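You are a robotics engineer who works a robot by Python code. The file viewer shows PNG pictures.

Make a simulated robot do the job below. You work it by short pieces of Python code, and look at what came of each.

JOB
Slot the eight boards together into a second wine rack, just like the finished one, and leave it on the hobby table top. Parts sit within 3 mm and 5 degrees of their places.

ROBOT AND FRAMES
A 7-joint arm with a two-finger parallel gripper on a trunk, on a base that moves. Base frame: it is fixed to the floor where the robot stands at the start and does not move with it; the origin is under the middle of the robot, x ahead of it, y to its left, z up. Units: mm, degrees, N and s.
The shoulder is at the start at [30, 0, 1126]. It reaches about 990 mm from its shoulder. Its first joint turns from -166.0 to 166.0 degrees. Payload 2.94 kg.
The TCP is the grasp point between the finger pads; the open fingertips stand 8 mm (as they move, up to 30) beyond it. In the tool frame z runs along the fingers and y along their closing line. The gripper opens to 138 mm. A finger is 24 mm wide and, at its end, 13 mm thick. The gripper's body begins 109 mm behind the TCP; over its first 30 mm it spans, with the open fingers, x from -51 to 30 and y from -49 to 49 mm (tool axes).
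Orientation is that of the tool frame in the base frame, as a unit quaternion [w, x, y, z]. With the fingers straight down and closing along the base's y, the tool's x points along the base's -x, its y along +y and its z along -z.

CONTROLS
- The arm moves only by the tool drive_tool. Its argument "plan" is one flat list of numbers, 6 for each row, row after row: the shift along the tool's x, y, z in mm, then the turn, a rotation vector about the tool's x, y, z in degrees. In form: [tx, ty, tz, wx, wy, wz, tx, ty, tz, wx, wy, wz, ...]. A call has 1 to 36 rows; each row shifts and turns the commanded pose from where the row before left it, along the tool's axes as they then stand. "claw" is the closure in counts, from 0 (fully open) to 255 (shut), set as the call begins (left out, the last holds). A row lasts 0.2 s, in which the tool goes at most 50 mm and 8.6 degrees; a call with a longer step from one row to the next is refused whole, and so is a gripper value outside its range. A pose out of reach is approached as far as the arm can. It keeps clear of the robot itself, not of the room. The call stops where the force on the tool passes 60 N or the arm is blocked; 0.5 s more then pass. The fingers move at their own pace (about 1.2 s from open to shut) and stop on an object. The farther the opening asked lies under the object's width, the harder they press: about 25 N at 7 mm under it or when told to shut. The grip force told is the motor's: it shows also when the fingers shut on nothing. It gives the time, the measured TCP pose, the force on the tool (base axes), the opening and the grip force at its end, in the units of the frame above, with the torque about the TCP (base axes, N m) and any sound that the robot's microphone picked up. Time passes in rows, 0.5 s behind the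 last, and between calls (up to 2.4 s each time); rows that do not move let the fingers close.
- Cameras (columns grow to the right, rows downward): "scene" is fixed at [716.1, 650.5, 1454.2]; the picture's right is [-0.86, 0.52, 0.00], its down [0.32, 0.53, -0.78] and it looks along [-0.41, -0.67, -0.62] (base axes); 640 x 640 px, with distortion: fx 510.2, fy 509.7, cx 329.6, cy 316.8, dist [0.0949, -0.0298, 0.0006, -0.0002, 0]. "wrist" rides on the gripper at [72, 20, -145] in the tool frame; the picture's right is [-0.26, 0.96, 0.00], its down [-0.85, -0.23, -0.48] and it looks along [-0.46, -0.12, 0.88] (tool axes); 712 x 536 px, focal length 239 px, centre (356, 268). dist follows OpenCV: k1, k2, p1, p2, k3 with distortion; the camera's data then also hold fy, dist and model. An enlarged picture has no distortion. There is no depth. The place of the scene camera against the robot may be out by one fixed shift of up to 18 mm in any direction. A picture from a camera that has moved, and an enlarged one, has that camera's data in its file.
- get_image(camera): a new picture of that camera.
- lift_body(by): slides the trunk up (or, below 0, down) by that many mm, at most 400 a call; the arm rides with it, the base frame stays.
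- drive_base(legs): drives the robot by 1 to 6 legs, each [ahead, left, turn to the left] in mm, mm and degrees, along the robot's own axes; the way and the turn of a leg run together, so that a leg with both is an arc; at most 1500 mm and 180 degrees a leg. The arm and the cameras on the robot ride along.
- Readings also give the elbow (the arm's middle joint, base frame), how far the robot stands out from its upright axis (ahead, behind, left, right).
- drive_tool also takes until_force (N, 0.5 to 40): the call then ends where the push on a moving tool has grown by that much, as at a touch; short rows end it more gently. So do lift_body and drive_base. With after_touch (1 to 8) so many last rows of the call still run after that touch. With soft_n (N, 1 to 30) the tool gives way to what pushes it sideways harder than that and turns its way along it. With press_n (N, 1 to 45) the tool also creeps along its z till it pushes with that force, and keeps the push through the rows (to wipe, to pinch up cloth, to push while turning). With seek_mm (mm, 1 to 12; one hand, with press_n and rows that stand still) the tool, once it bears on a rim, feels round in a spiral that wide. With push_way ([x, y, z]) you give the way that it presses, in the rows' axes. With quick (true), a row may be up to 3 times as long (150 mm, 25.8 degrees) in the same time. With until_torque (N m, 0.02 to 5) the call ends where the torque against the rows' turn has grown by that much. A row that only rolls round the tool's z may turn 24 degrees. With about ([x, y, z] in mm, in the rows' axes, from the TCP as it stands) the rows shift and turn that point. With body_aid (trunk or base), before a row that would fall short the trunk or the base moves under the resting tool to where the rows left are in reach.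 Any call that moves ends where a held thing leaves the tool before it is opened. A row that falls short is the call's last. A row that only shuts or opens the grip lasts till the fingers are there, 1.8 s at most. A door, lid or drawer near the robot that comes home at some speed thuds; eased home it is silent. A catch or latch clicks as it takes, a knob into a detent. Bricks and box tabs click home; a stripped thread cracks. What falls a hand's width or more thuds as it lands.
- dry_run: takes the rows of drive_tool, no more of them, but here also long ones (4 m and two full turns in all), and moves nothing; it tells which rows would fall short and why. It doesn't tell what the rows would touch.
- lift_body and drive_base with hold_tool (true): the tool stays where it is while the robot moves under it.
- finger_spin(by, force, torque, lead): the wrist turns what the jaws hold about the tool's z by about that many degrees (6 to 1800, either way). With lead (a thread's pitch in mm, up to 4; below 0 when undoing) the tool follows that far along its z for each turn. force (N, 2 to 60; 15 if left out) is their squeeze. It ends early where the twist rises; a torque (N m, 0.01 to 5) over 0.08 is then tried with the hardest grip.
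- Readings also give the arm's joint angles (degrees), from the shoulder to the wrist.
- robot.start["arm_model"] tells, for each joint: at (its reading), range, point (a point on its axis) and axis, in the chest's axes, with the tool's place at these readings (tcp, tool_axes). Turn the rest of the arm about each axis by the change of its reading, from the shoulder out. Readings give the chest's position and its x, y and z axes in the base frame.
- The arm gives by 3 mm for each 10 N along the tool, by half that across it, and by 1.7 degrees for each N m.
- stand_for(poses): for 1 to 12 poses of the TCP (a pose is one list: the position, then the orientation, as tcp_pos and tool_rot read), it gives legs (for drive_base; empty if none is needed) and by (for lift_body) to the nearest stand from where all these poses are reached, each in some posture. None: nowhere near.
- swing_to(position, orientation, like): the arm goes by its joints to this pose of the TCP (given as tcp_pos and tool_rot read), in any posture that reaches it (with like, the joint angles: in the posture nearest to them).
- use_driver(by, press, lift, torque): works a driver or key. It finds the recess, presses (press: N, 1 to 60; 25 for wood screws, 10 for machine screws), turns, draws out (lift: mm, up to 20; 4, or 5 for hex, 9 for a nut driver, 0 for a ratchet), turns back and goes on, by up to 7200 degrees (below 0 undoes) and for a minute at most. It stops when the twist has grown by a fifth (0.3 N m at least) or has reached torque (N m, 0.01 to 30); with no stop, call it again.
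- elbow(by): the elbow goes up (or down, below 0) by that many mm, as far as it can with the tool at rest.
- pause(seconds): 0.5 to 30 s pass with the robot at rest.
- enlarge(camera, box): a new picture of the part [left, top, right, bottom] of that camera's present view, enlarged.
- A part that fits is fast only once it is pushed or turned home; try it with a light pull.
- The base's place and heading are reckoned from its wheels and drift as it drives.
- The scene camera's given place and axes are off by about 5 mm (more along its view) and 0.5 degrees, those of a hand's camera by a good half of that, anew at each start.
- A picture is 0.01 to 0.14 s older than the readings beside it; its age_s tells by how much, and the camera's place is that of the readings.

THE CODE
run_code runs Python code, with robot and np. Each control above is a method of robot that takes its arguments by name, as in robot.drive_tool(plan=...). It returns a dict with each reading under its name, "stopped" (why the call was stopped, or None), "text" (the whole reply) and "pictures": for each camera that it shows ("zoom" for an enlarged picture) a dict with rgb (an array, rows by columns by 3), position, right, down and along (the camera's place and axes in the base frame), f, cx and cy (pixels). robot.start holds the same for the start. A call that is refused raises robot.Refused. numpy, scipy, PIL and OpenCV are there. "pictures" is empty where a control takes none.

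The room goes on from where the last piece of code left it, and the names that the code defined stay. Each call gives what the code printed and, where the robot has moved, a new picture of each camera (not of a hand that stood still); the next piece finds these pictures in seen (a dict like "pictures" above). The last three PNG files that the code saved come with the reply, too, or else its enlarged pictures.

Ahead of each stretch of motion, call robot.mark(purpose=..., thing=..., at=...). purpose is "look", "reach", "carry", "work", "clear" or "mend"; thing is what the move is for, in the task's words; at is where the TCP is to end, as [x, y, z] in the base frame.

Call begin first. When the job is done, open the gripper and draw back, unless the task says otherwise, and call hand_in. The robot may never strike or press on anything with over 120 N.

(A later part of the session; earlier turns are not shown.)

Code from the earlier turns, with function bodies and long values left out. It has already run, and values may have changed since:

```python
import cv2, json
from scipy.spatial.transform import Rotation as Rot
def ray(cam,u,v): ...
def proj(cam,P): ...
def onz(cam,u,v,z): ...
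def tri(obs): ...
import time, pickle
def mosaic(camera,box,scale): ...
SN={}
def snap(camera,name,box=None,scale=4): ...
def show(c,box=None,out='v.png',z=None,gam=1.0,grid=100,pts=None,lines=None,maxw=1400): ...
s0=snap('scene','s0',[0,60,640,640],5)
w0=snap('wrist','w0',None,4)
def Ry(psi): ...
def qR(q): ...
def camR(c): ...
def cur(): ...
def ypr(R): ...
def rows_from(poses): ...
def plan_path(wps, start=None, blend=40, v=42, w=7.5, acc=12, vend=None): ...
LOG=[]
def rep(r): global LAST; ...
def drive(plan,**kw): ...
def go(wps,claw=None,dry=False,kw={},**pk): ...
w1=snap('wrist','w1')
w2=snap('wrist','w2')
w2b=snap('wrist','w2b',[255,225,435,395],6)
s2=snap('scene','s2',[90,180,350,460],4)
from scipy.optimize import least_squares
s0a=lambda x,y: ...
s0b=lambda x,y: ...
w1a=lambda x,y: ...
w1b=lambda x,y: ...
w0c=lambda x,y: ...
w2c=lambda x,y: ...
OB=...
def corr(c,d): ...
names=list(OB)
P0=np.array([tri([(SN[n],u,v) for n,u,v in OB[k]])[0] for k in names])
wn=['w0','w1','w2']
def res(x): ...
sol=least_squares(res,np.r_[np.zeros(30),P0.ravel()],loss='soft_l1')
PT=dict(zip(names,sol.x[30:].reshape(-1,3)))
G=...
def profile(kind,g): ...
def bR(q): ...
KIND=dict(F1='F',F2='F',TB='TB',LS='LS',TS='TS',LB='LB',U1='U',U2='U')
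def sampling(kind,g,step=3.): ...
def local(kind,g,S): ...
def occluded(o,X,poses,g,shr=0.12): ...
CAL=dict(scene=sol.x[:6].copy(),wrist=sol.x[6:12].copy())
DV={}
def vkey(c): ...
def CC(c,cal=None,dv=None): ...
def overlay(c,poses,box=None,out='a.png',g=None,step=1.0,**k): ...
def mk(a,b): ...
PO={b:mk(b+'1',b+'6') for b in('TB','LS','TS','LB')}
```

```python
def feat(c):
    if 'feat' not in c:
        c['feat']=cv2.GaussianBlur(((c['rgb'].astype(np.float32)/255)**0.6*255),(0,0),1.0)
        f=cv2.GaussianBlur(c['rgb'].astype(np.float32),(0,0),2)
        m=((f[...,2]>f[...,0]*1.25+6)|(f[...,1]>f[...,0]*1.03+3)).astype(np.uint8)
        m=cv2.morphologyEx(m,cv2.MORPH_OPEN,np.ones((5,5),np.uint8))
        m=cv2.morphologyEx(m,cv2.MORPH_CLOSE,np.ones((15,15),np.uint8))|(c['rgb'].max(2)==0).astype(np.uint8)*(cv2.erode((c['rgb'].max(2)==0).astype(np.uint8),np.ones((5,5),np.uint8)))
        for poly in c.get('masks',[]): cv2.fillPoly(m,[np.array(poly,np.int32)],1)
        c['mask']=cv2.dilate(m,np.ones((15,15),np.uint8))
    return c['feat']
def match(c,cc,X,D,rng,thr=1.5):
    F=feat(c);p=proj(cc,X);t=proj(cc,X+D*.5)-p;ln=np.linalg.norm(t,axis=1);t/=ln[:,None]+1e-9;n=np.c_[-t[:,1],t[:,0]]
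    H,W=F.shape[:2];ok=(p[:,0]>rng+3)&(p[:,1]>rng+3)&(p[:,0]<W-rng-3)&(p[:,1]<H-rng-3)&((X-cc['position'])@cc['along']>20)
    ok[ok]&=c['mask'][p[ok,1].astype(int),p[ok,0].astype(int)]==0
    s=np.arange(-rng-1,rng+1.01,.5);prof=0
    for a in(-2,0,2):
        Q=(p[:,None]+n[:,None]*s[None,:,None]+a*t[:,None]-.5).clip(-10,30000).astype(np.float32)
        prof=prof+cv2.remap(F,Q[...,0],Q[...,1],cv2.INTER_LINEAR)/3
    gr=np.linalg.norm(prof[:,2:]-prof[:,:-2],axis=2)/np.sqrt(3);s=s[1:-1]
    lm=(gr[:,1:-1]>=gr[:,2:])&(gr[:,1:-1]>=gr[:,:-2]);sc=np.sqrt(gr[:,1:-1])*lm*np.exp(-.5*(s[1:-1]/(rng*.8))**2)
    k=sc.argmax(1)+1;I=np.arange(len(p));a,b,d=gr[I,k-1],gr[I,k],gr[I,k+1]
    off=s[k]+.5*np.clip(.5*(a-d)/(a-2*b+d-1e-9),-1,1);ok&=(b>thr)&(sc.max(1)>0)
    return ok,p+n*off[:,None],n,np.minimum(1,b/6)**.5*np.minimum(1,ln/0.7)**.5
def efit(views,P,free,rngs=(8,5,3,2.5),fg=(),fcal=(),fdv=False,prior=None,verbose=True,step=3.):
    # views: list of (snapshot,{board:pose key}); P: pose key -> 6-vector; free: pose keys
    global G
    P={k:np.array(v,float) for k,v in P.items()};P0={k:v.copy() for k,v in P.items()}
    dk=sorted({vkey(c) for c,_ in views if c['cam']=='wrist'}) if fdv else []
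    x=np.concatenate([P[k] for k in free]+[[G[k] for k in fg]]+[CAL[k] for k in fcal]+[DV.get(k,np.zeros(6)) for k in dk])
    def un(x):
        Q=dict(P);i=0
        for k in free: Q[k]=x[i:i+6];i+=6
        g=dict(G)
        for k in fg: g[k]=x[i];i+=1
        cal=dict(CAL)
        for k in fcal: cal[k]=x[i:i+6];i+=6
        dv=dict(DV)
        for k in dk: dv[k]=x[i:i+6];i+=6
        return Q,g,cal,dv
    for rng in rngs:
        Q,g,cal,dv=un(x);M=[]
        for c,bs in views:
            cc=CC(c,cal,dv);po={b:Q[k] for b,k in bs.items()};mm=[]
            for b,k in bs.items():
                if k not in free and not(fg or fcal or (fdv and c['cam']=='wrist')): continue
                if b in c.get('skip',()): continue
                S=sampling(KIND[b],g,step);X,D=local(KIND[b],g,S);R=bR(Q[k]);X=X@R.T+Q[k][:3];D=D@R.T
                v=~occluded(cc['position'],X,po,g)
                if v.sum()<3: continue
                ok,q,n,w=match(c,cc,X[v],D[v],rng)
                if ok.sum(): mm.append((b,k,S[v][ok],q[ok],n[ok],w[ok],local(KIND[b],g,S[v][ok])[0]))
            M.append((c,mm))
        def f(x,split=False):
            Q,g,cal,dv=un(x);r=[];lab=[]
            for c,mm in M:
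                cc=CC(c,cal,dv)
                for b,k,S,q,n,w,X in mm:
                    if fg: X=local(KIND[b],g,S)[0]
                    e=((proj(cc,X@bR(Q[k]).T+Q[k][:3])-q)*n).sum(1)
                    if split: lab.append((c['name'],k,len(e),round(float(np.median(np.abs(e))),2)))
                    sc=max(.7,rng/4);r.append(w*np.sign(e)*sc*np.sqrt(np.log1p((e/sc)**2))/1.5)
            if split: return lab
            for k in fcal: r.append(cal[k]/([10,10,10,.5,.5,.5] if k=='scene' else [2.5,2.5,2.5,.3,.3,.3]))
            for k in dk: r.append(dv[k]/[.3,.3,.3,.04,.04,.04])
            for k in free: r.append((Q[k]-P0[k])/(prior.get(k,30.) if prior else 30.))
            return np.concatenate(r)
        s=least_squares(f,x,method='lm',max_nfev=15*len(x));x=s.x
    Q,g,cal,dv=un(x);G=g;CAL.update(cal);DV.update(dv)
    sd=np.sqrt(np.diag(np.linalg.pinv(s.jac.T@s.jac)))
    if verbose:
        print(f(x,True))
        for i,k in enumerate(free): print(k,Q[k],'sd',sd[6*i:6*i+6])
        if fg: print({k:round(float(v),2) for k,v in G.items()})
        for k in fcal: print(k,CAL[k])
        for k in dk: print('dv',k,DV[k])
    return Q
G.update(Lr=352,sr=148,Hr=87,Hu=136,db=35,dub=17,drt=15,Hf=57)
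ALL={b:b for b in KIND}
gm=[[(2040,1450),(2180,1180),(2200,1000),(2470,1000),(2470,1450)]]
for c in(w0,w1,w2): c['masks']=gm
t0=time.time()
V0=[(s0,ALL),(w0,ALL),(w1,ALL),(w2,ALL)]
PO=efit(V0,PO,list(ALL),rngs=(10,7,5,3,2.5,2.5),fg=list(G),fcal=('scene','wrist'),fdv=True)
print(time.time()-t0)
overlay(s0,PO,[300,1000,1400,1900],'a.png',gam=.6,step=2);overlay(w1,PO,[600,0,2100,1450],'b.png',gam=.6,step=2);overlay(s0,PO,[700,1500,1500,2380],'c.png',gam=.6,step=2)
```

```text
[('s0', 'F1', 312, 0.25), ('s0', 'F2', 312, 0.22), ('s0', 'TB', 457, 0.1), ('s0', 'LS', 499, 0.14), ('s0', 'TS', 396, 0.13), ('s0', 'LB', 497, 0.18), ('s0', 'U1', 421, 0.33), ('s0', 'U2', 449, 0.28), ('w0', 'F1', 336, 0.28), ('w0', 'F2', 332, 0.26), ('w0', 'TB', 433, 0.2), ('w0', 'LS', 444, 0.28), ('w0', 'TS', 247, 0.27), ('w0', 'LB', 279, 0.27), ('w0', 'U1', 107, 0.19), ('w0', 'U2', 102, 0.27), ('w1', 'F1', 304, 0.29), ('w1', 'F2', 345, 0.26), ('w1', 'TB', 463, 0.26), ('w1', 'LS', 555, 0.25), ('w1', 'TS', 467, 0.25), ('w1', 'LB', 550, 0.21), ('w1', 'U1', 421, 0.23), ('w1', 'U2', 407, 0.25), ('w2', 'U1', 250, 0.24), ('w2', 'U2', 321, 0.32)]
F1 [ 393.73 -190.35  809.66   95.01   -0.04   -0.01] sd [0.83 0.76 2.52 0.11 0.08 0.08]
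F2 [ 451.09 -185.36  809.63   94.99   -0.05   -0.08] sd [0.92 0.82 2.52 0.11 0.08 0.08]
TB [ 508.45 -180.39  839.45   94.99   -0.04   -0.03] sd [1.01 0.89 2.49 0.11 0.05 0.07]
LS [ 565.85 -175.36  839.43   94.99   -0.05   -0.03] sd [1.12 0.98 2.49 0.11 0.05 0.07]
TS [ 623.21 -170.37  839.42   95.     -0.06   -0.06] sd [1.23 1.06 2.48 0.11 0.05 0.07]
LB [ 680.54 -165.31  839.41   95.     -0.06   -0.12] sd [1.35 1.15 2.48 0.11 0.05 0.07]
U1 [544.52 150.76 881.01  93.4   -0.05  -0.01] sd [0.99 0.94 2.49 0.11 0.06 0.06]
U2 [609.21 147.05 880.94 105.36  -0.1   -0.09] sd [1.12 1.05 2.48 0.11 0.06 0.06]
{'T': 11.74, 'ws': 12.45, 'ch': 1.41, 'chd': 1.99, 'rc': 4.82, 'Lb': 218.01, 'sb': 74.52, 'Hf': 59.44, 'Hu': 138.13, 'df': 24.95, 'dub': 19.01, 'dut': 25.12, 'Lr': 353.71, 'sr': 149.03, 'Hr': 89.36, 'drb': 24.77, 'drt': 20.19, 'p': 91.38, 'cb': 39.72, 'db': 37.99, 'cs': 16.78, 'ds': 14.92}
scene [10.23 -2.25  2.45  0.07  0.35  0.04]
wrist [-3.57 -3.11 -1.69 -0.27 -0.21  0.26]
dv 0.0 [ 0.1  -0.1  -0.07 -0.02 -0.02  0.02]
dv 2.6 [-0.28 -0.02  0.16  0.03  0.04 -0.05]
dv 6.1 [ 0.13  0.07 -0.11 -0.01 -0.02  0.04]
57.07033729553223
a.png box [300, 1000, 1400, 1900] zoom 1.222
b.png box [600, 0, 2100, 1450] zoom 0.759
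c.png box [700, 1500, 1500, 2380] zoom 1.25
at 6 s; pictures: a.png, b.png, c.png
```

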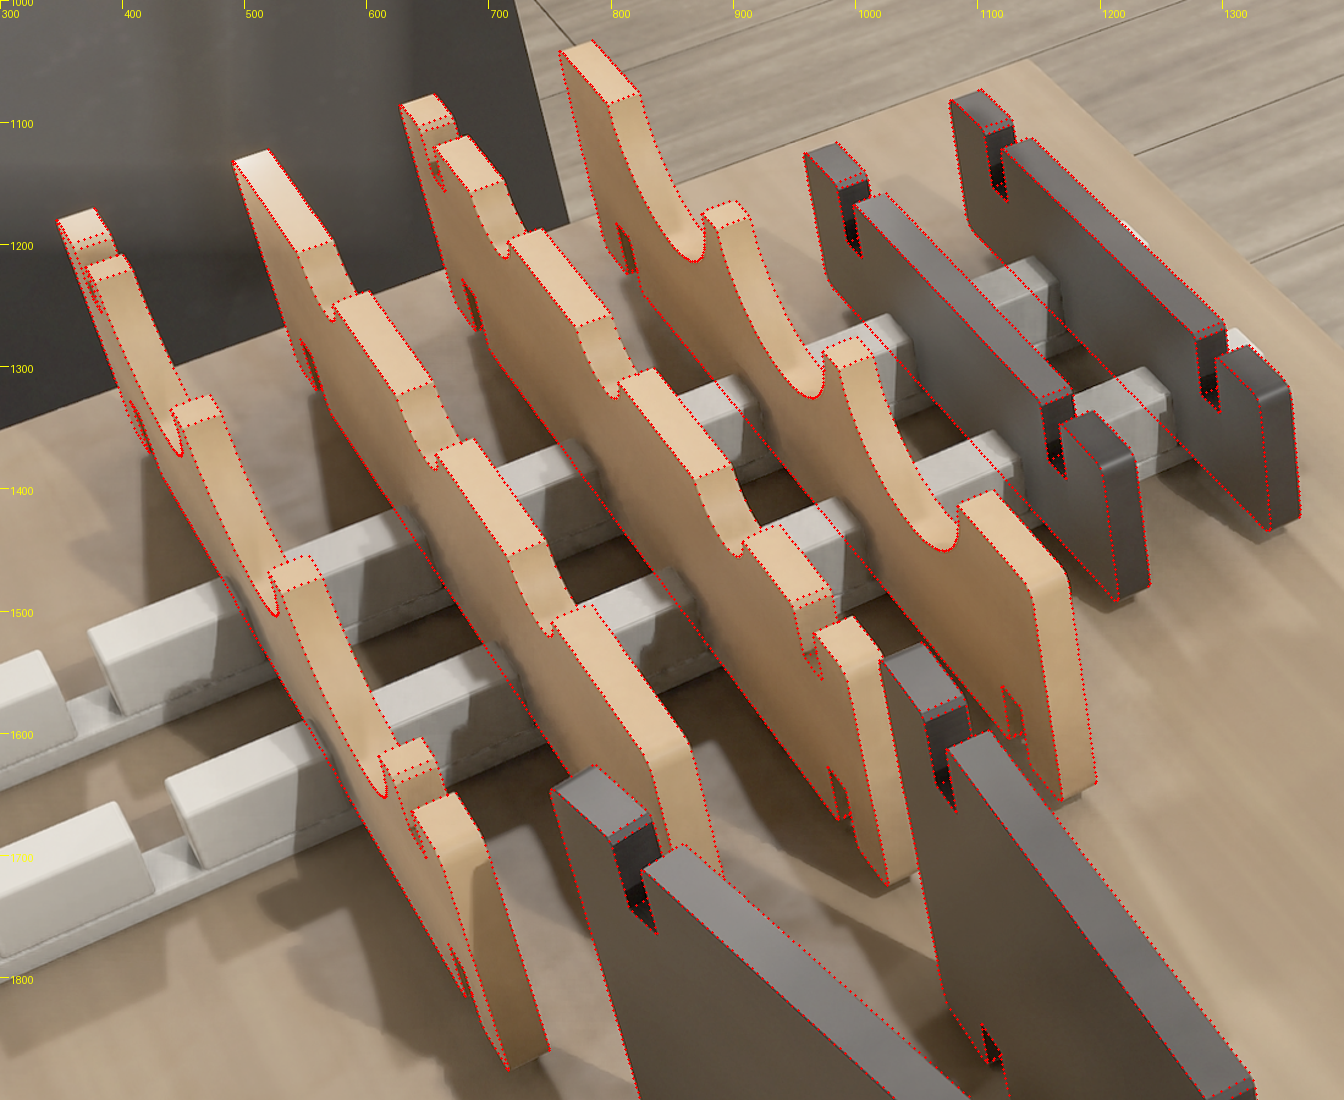

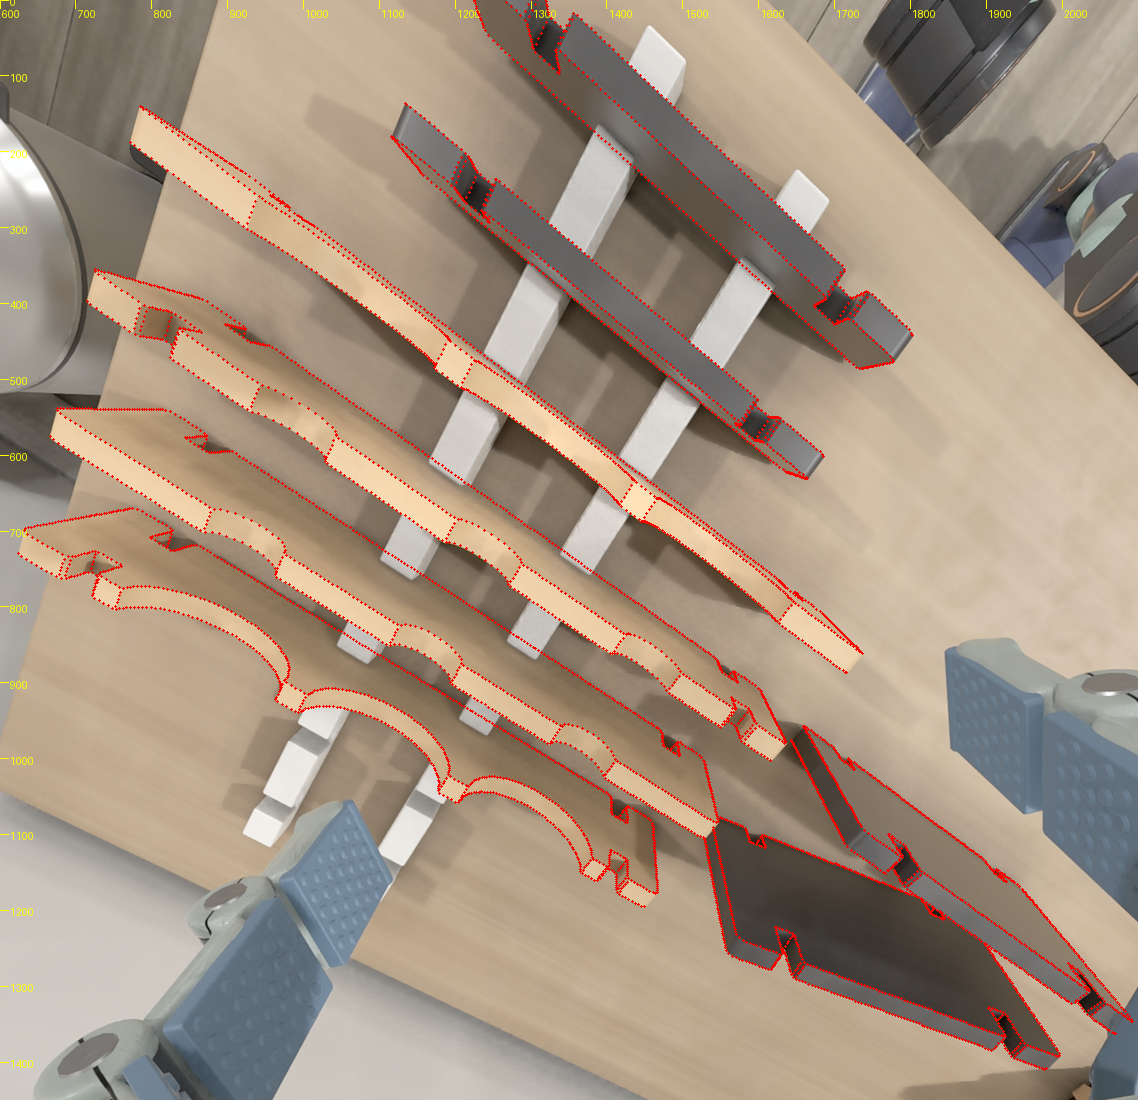

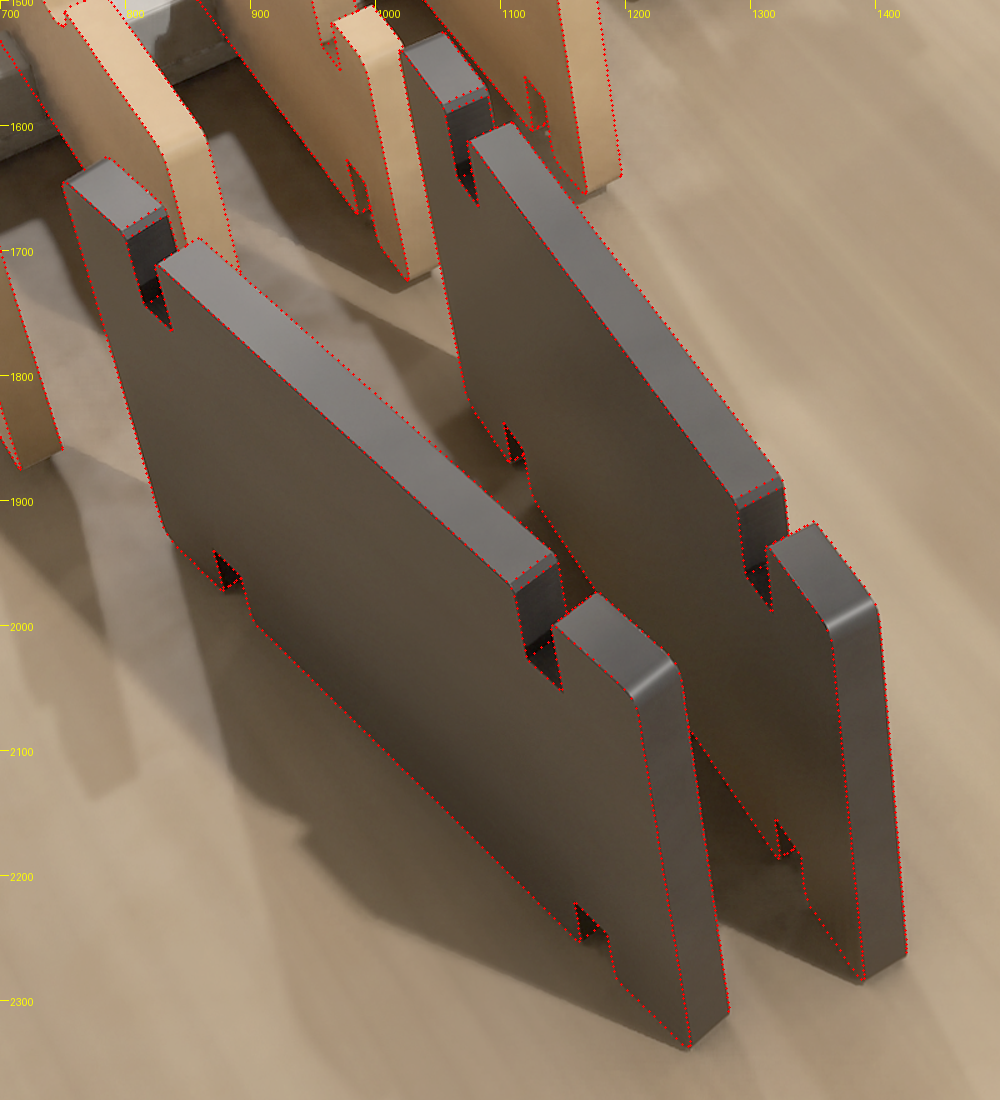

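```python
ZT=(PO['U1'][2]+PO['U2'][2])/2-G['Hu'];print('table',ZT)
def rack(cx,cy,yaw,zt=None,g=None):
    # yaw: direction of the rails; large scallops on the right of that direction
    g=g or G;zt=ZT if zt is None else zt
    a=np.array([np.cos(np.radians(yaw)),np.sin(np.radians(yaw))]);b=np.array([a[1],-a[0]]);c=np.array([cx,cy])
    zf=zt+g['Hf'];zl=zf-g['df']-g['drb']+g['Hr'];zu=zl-g['drt']-g['dub']+g['Hu'];z4=zu-g['dut']-g['drb']+g['Hr']
    m=lambda p,z,y:np.r_[p,z,y,0,0]
    return dict(F1=m(c+a*g['sr'],zf,yaw-90),F2=m(c-a*g['sr'],zf,yaw-90),LB=m(c+b*g['sb'],zl,yaw),LS=m(c-b*g['sb'],zl,yaw),U1=m(c+a*g['sr'],zu,yaw-90),U2=m(c-a*g['sr'],zu,yaw-90),TB=m(c+b*g['sb'],z4,yaw),TS=m(c-b*g['sb'],z4,yaw))
cc=CC(w2b);z4=rack(0,0,90)['TB'][2]
pa=onz(cc,243/1.077,804/1.077,z4);pb=onz(cc,383/1.077,997/1.077,z4);pc=onz(cc,836/1.077,712/1.077,z4);print(pa,pb,pc)
yaw=np.degrees(np.arctan2(*(pb-pa)[1::-1]));a=np.array([np.cos(np.radians(yaw)),np.sin(np.radians(yaw))]);b=np.array([a[1],-a[0]])
c=pa[:2]+a*(G['p']+G['cb'])-b*G['sb'];print(c,yaw)
REF=rack(*c,yaw)
REF=efit([(w2b,ALL),(s0,ALL)],REF,list(ALL),rngs=(12,8,5,3,3),prior={k:np.array([3,3,3,1,.1,.1]) for k in ALL})
print(rack(*c,yaw))
overlay(w2b,REF,None,'a.png',gam=.6,step=2)
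# fingers in the hand camera
st=w1['state'];Rn=camR(w1);Rt=qR(st['tool_rot']);print(Rt.T@Rn,Rt.T@(w1['position']-st['tcp_pos']))
for c_ in(w0,w2): Rt_=qR(c_['state']['tool_rot']);print(Rt_.T@(c_['position']-c_['state']['tcp_pos']))
pts=[]
for sy in(-1,1):
    for sx in(-12,12): pts+=[(sx,sy*69,z) for z in np.arange(-60,8.1,2)]
    pts+=[(x,sy*69,8) for x in range(-12,13,2)]
Xw=(np.array(pts)-[72,20,-145])@Rt.T+w1['position']
show(w1,[750,1000,1200,1500],'b.png',pts=proj(CC(w1),Xw));show(w1,[1800,800,2250,1300],'c.png',pts=proj(CC(w1),Xw))
for u,v in[(1141,1048),(3150,2870),(0,1458),(170,2860)]: print(onz(CC(s0),u,v,ZT))
for u,v in[(2110,10),(2132,880),(2090,1295),(1690,1397)]: print(onz(CC(w2),u,v,ZT))
```

```text
table 742.8395548201665
[769.68 517.96 980.31] [762.36 597.36 980.31] [619.74 528.12 980.31]
[683.43 641.67] 95.27000188736314
[('w2b', 'F1', 160, 0.31), ('w2b', 'F2', 176, 0.28), ('w2b', 'TB', 252, 0.15), ('w2b', 'LS', 257, 0.23), ('w2b', 'TS', 260, 0.38), ('w2b', 'LB', 314, 0.27), ('w2b', 'U1', 100, 0.27), ('w2b', 'U2', 333, 0.25), ('s0', 'TS', 56, 0.26), ('s0', 'U2', 26, 0.48)]
F1 [670.87 791.45 800.62   5.1   -0.02  -0.03] sd [0.12 0.57 0.55 0.16 0.09 0.1 ]
F2 [697.09 494.34 801.09   5.1   -0.01  -0.06] sd [0.12 0.28 0.66 0.09 0.1  0.09]
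TB [758.67 649.77 979.32  95.08   0.02   0.02] sd [0.2  0.33 0.34 0.07 0.08 0.06]
LS [609.83 636.02 840.81  95.09   0.03   0.06] sd [0.07 0.54 0.69 0.03 0.09 0.06]
TS [610.07 635.71 980.54  95.11  -0.01   0.1 ] sd [0.08 0.14 0.23 0.03 0.09 0.05]
LB [758.46 649.59 840.09  95.09  -0.03   0.05] sd [0.2  0.36 0.45 0.05 0.07 0.07]
U1 [671.05 792.09 939.01   5.     0.     0.  ] sd [0.21 0.85 0.73 0.19 0.1  0.1 ]
U2 [697.33 494.17 940.41   5.17   0.09   0.03] sd [0.06 0.07 0.1  0.04 0.05 0.05]
{'F1': array([669.74, 790.06, 802.28,   5.27,   0.  ,   0.  ]), 'F2': array([697.12, 493.27, 802.28,   5.27,   0.  ,   0.  ]), 'LB': array([757.64, 648.51, 841.91,  95.27,   0.  ,   0.  ]), 'LS': array([609.23, 634.82, 841.91,  95.27,   0.  ,   0.  ]), 'U1': array([669.74, 790.06, 940.84,   5.27,   0.  ,   0.  ]), 'U2': array([697.12, 493.27, 940.84,   5.27,   0.  ,   0.  ]), 'TB': array([757.64, 648.51, 980.31,  95.27,   0.  ,   0.  ]), 'TS': array([609.23, 634.82, 980.31,  95.27,   0.  ,   0.  ])}
a.png box [0, 0, 1078, 1021] zoom 1.077
[[-0.26 -0.85 -0.46]
 [ 0.96 -0.23 -0.12]
 [-0.   -0.48  0.88]] [  71.7   20.5 -146.3]
[  71.61   19.81 -145.88]
[  70.17   20.39 -144.86]
b.png box [750, 1000, 1200, 1500] zoom 2.2
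c.png box [1800, 800, 2250, 1300] zoom 2.2
[ 340.1  -405.57  742.84]
[241.24 628.6  742.84]
[ 858.55 -362.85  742.84]
[876.04 237.7  742.84]
[289.57 156.4  742.84]
[258.48 517.84 742.84]
[266.38 826.43 742.84]
[550.48 850.2  742.84]
at 6 s; pictures: a.png, b.png, c.png
```

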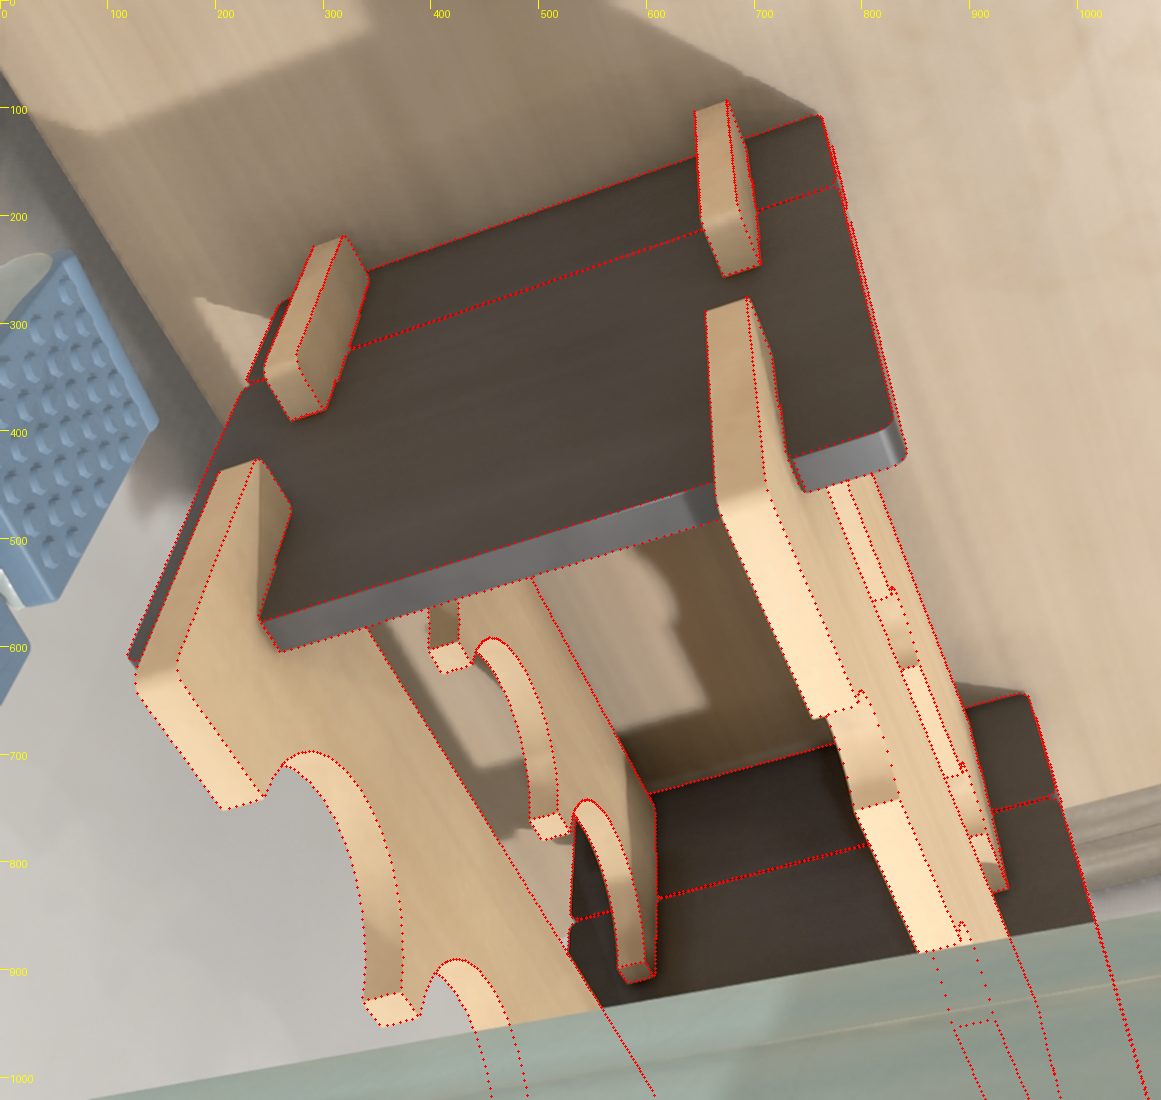

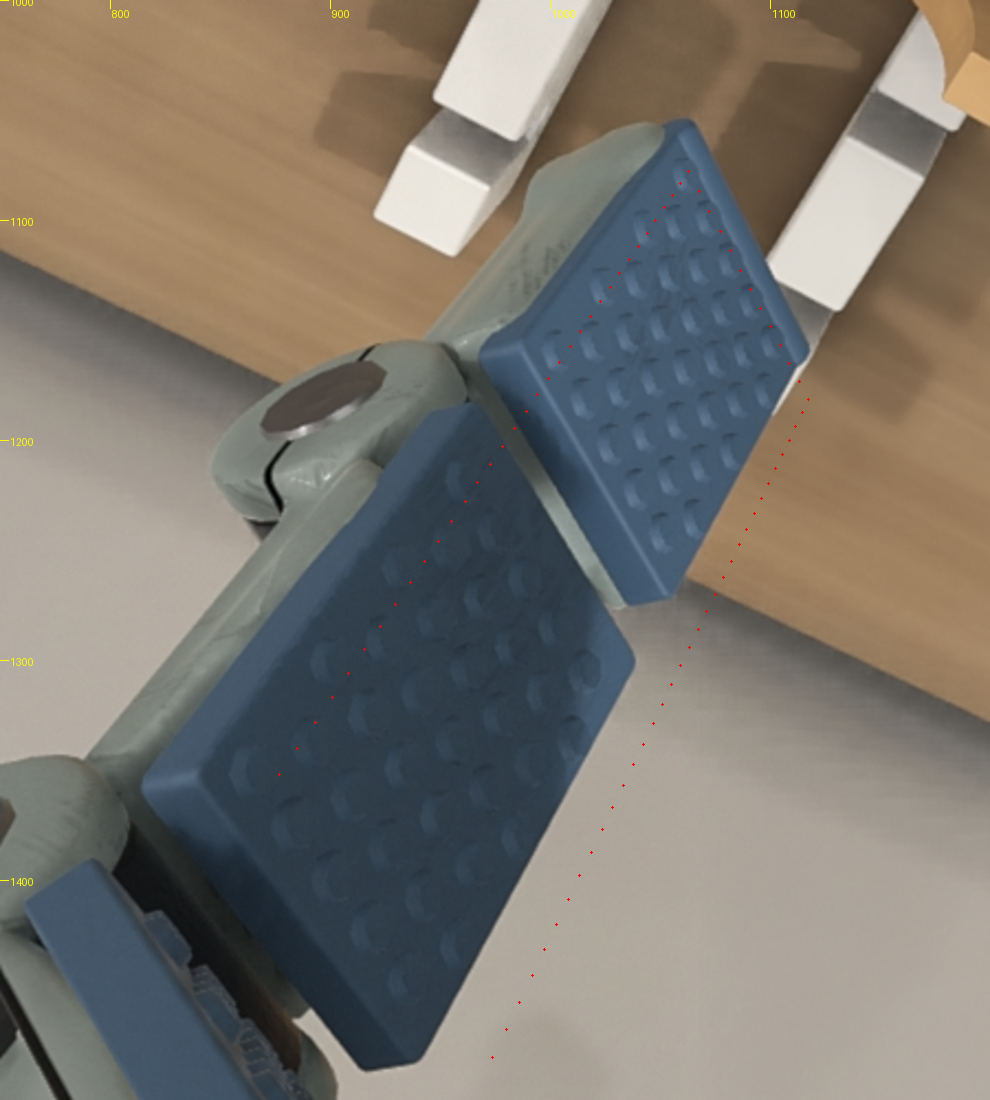

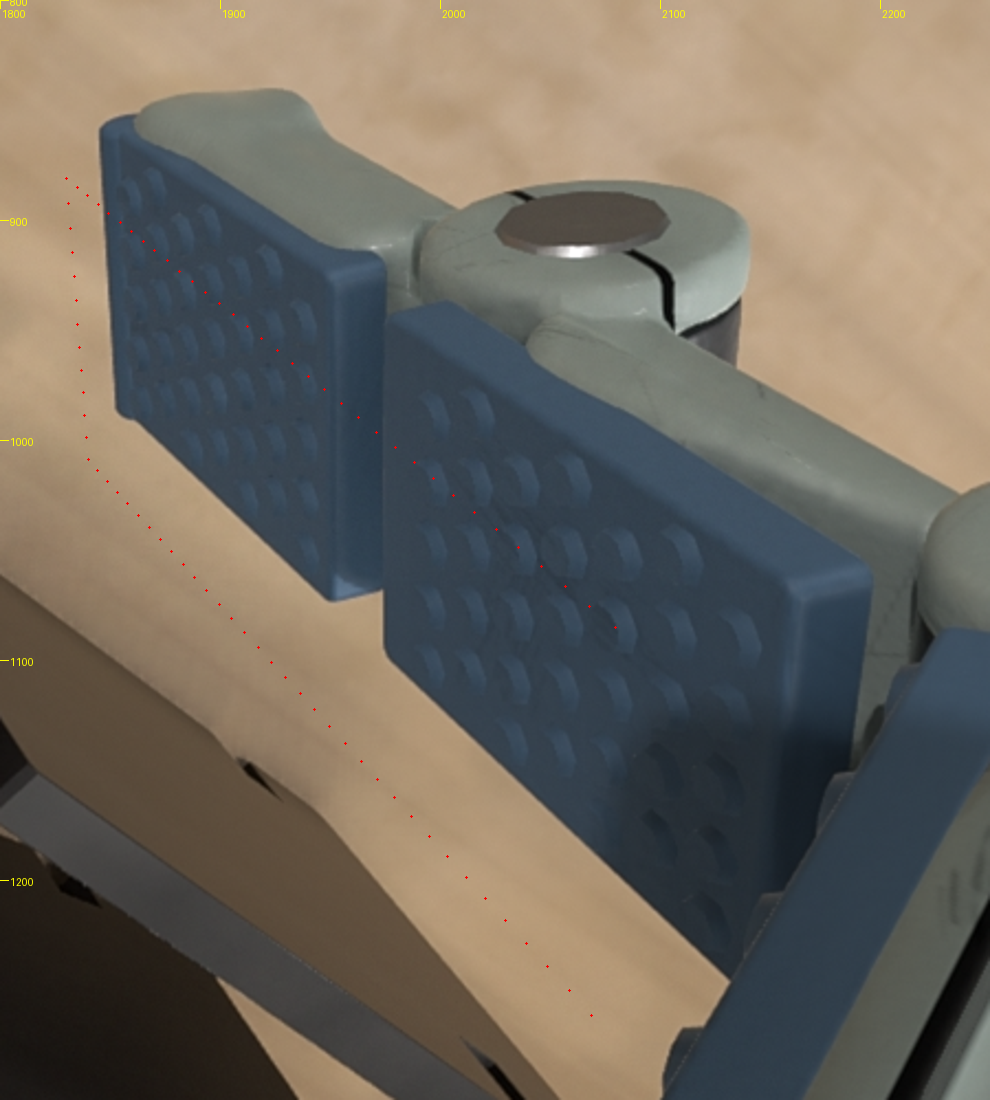

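```python
# nominal camera axes in the tool frame
Ms=[qR(c_['state']['tool_rot']).T@camR(c_) for c_ in(w0,w1,w2)]
for M in Ms: print(np.round(M.T.ravel(),4).tolist())
az=np.array([72,20,0.]);az/=np.linalg.norm(az)
RCT=Rot.from_matrix(Ms).mean().as_matrix()
ct=dict(position=np.array([72,20,-145.]),right=RCT[:,0],down=RCT[:,1],along=RCT[:,2],f=w1['f'],cx=w1['cx'],cy=w1['cy'])
fp=np.array([(1065,1055),(1118,1160),(986,1157),(1055,1271),(1845.5,857),(1853.6,988.6),(1952,923),(1951,1073)])
for name,d in(('nominal',np.zeros(6)),('cal',CAL['wrist']),('ba',sol.x[6:12])):
    c_=corr(ct,d)
    def ff(x):
        x0,y0,z0,w,l,sp=x;X=[]
        for sy in(-1,1):
            for dz,e in((0,0),(-l,sp)):
                for sx in(1,-1): X.append((x0+sx*w/2,y0+sy*(69+e),z0+dz))
        return (proj(c_,X)-fp).ravel()
    s_=least_squares(ff,[0,0,8,24,25,0]);print(name,c_['position'],s_.x,np.std(s_.fun))
pts=np.array(pts)
st=s0['state'];show(s0,[650,0,1150,700],'a.png',pts=proj(CC(s0),pts@qR(st['tool_rot']).T+st['tcp_pos']))
st=s2['state'];show(s2,None,'b.png',pts=proj(CC(s2),pts@qR(st['tool_rot']).T+st['tcp_pos']))
```

```text
[-0.2616, 0.9652, -0.0016, -0.8499, -0.2312, -0.4734, -0.4573, -0.1225, 0.8808]
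[-0.2633, 0.9647, -0.0021, -0.8475, -0.2324, -0.4772, -0.4609, -0.1238, 0.8788]
[-0.2606, 0.9654, -0.0009, -0.8495, -0.2297, -0.4749, -0.4587, -0.123, 0.88]
nominal [  72.   20. -145.] [ 0.62  6.02  8.03 23.49 32.12  1.43] 1.0091679538331275
cal [  76.35   17.48 -145.01] [ 4.38  2.63  7.61 23.54 31.88  1.57] 1.932144484142505
ba [  74.38   17.24 -145.01] [ 3.03  2.87  7.97 23.48 32.12  1.43] 1.6652417040113683
a.png box [650, 0, 1150, 700] zoom 1.571
b.png box [0, 0, 1035, 1121] zoom 0.981
at 6 s; pictures: a.png, b.png
```

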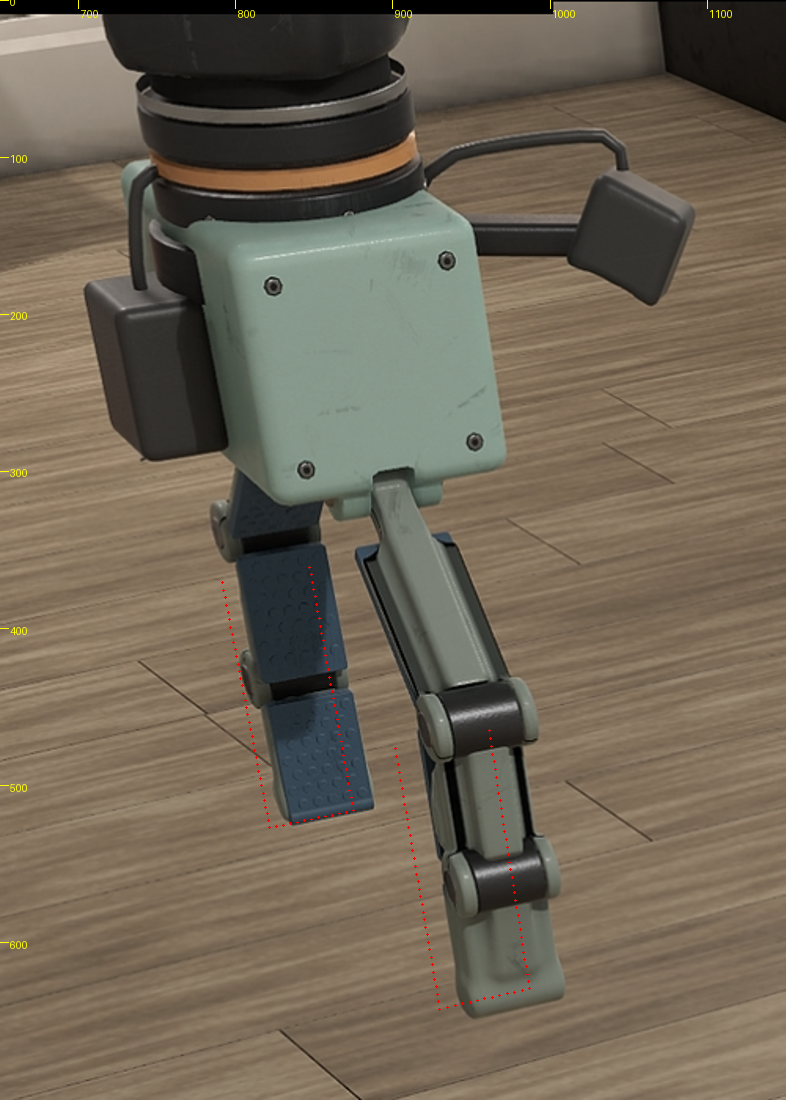

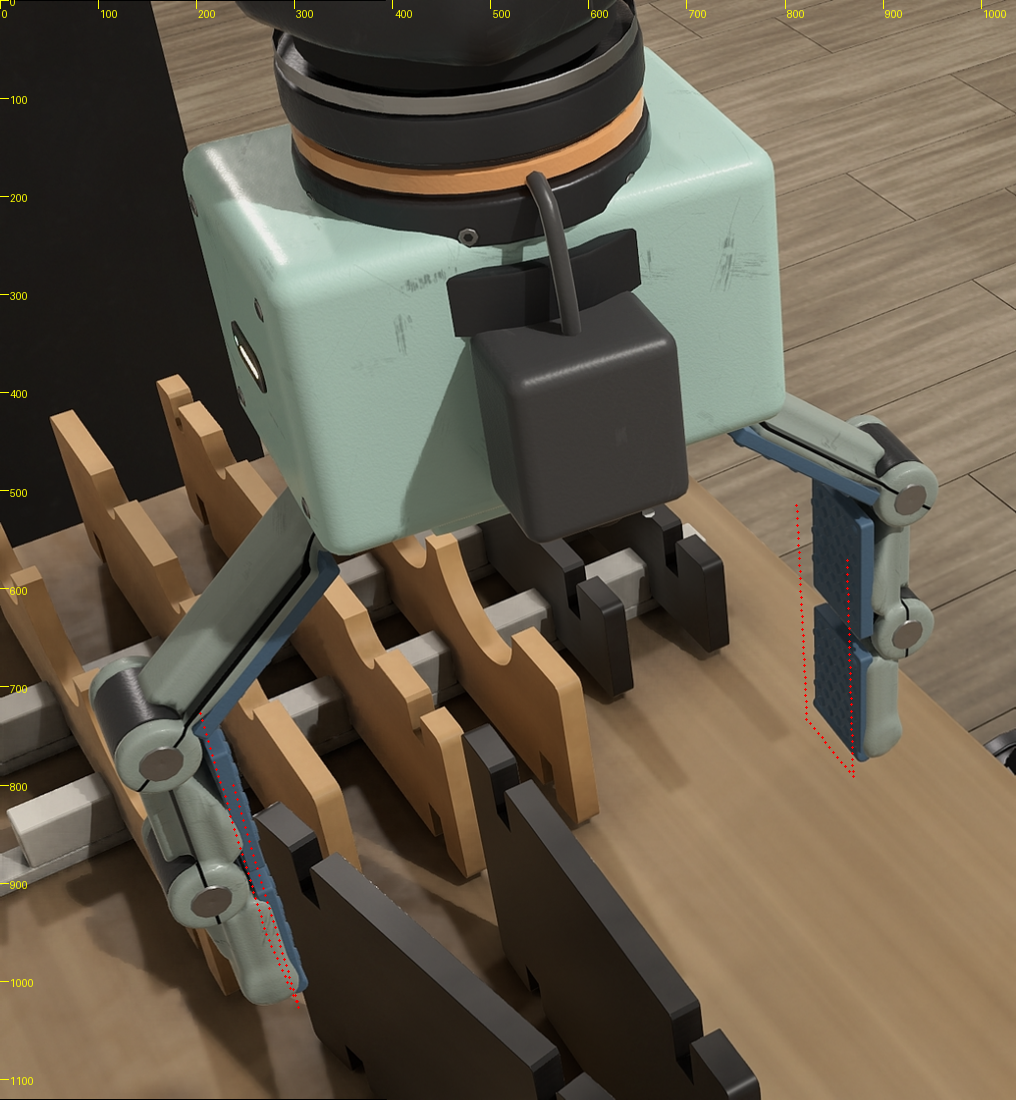

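```python
fl=snap('wrist','fl',[150,255,290,385],6);fr=snap('wrist','fr',[450,200,625,320],6)
show(fl,None,'a.png',z=1.4,gam=.6);show(fr,None,'b.png',z=1.3,gam=.6);show(w2,[900,1350,2500,1600],'c.png',gam=.7)
```

```text
a.png box [0, 0, 839, 782] zoom 1.4
b.png box [0, 0, 1048, 722] zoom 1.3
c.png box [900, 1350, 2500, 1600] zoom 0.875
at 6 s; pictures: a.png, b.png, c.png
```

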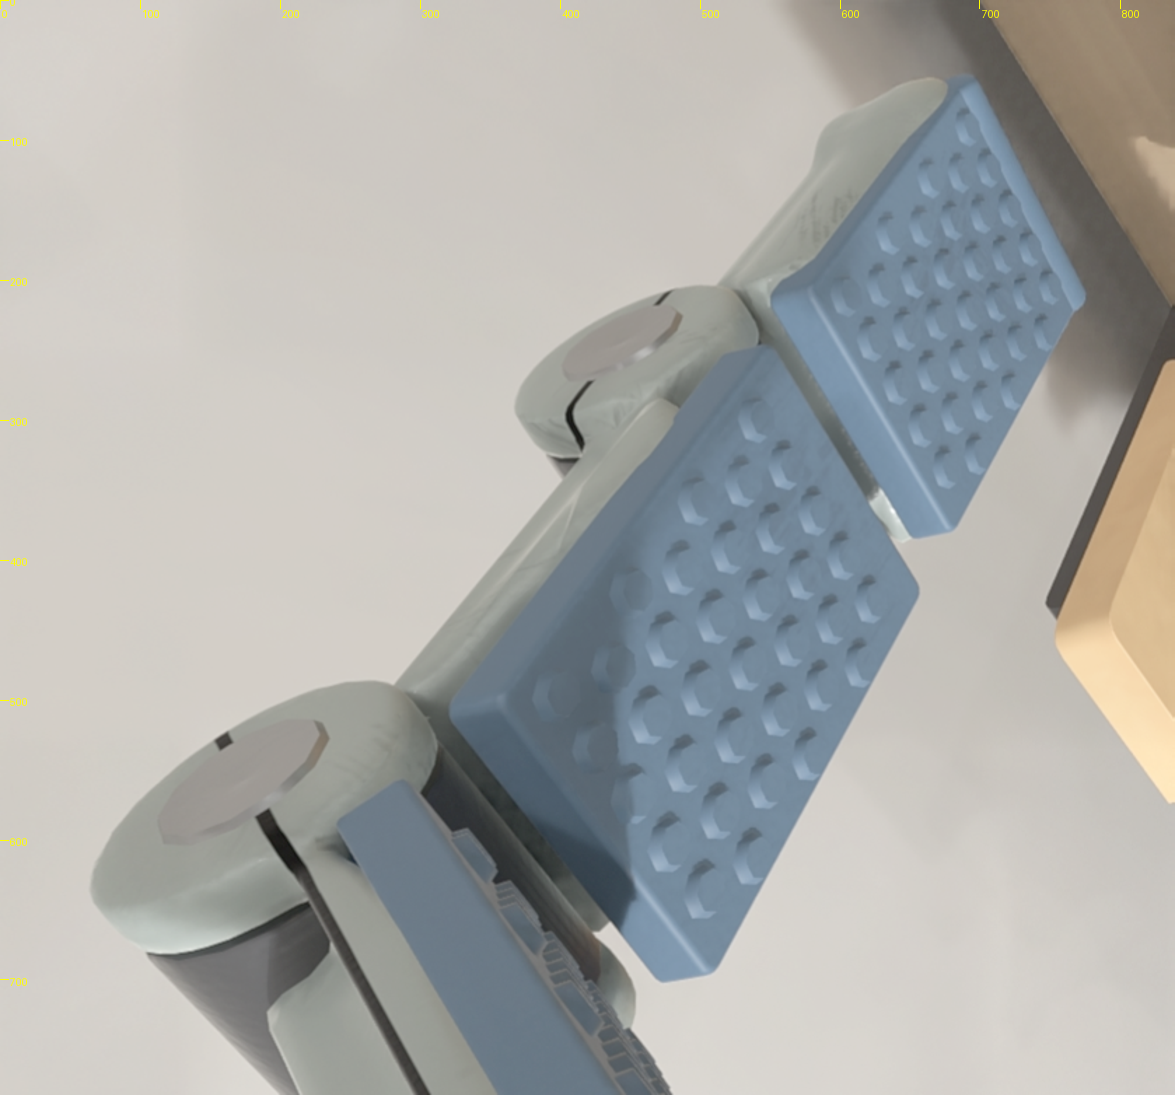

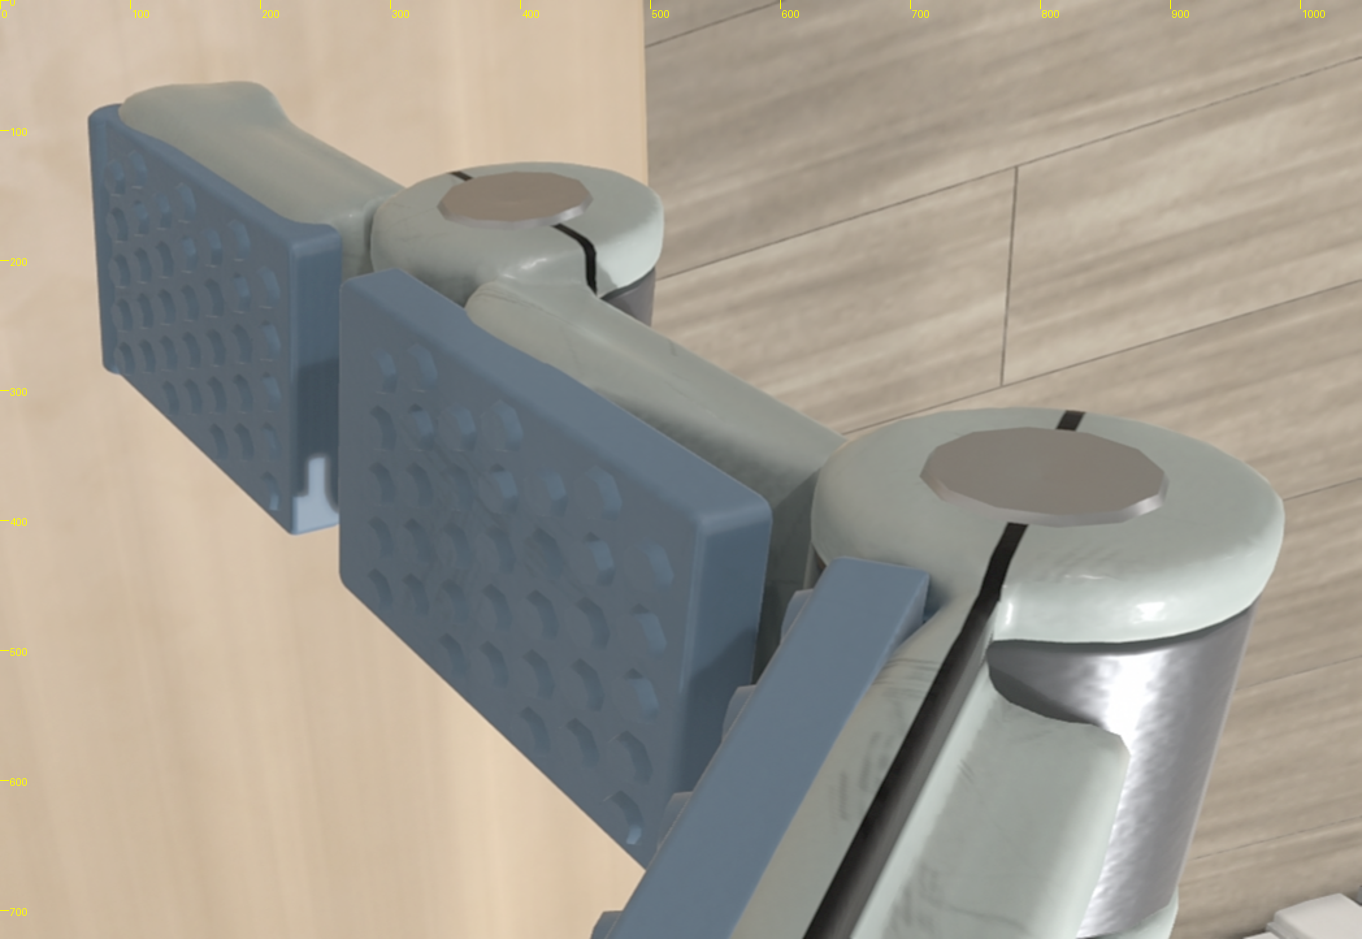

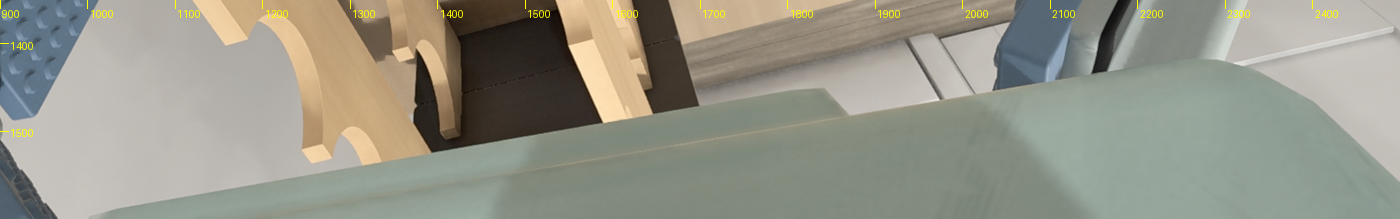

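```python
Lp=np.array([(974,80),(1086,298),(810,287),(955,530),(921,591),(500,700),(716,972),(620,341),(240,779)])/1.4
Rp=np.array([(88,119),(103,368),(293,250),(291,533),(339,576),(702,520),(np.nan,np.nan),(515,196),(1042,471)])/1.3
def ff(x,rp):
    d=x[:6];w,y1,z1,y2,z2,y3,z3,xc,yc1,zc1,yc2,zc2=x[6:];r=[]
    X=np.array([(w,69,8),(-w,69,8),(w,y1,z1),(-w,y1,z1),(-w,y2,z2),(w,y3,z3),(-w,y3,z3),(xc,yc1,zc1),(xc,yc2,zc2)])
    for sy,c_,pp in((-1,fl,Lp),(1,fr,Rp)):
        k=corr(dict(ct,f=c_['f'],cx=c_['cx'],cy=c_['cy']),d);r+=list(np.nan_to_num(proj(k,X*[1,sy,1])-pp).ravel()/2)
    return np.r_[r,d[3:]/rp,(xc-14)/1]
for rp in(.3,3):
    s_=least_squares(ff,[0,0,0,0,0,0,12,70,-24,70,-28,70,-60,14,79,-26,79,-62],args=(rp,))
    print(s_.x,corr(ct,s_.x[:6])['position'],np.std(s_.fun),np.sqrt(np.diag(np.linalg.inv(s_.jac.T@s_.jac)))[:6]);print(s_.fun)
AM=robot.start['arm_model']
def fk(st):
    R=np.eye(3);t=np.zeros(3)
    for q,q0,p,a in zip(st['joint angles'],AM['at'],AM['point'],AM['axis']):
        r=Rot.from_rotvec(np.array(a)/np.linalg.norm(a)*(q-q0),degrees=True).as_matrix();t=t+R@(np.array(p)-r@p);R=R@r
    return R@AM['tcp']+t+st['chest position'],R@np.array(AM['tool_axes']).T
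for st in[robot.start]+LOG: p,R=fk(st);print(p,ypr(R),st['tcp_pos'],ypr(qR(st['tool_rot'])))
```

```text
[ -5.53   0.81   0.83  -0.32  -0.01  -0.05  11.66  70.53 -23.7   70.75
 -30.22  71.6  -63.65  13.69  82.43 -28.37  83.25 -68.28] [  72.39   14.37 -144.65] 0.5182821084481879 [0.42 0.67 0.29 0.22 0.14 0.05]
[ 0.25  0.1  -0.17 -0.13  0.52  0.82 -0.62  0.25  0.09 -0.71  1.04 -0.26
 -0.94  0.63 -0.61 -0.39  0.26 -0.14  0.09  0.33  0.01 -0.21 -0.99 -1.43
  0.54  0.46  0.32  0.59  0.03 -0.25  0.    0.   -0.29  0.35  0.21  0.1
 -1.07 -0.02 -0.16 -0.31]
[ -5.42  -0.29   0.8   -0.68  -0.03   0.01  11.73  70.72 -23.37  71.01
 -29.87  72.02 -63.14  13.82  82.56 -28.11  83.71 -67.76] [  73.3    14.74 -144.15] 0.457590226101329 [0.49 0.99 0.29 0.32 0.16 0.06]
[-0.05  0.12  0.01 -0.02  0.21  0.97 -0.44  0.18  0.11 -0.74  0.87 -0.02
 -0.64  0.03 -0.71 -0.28  0.39 -0.23  0.04  0.03 -0.13 -0.09 -0.95 -1.54
  0.35  0.49  0.34  0.62  0.2   0.06  0.    0.   -0.41  0.26  0.32  0.17
 -0.23 -0.01  0.   -0.18]
[ 422.3  -393.66 1018.3 ] [ 0.04 -0.01  0.07] [420.2, -395.5, 1019.5] [-0.   -0.11 -0.11]
[ 542.16 -109.05 1038.91] [55.    0.15  0.1 ] [540.8, -108.9, 1039.8] [55.03  0.   -0.  ]
[ 607.    332.45 1108.57] [89.48 -0.    0.14] [606.6, 331.0, 1110.1] [89.51 -0.16  0.16]
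at 6 s; pictures: none, as the robot has not moved
```

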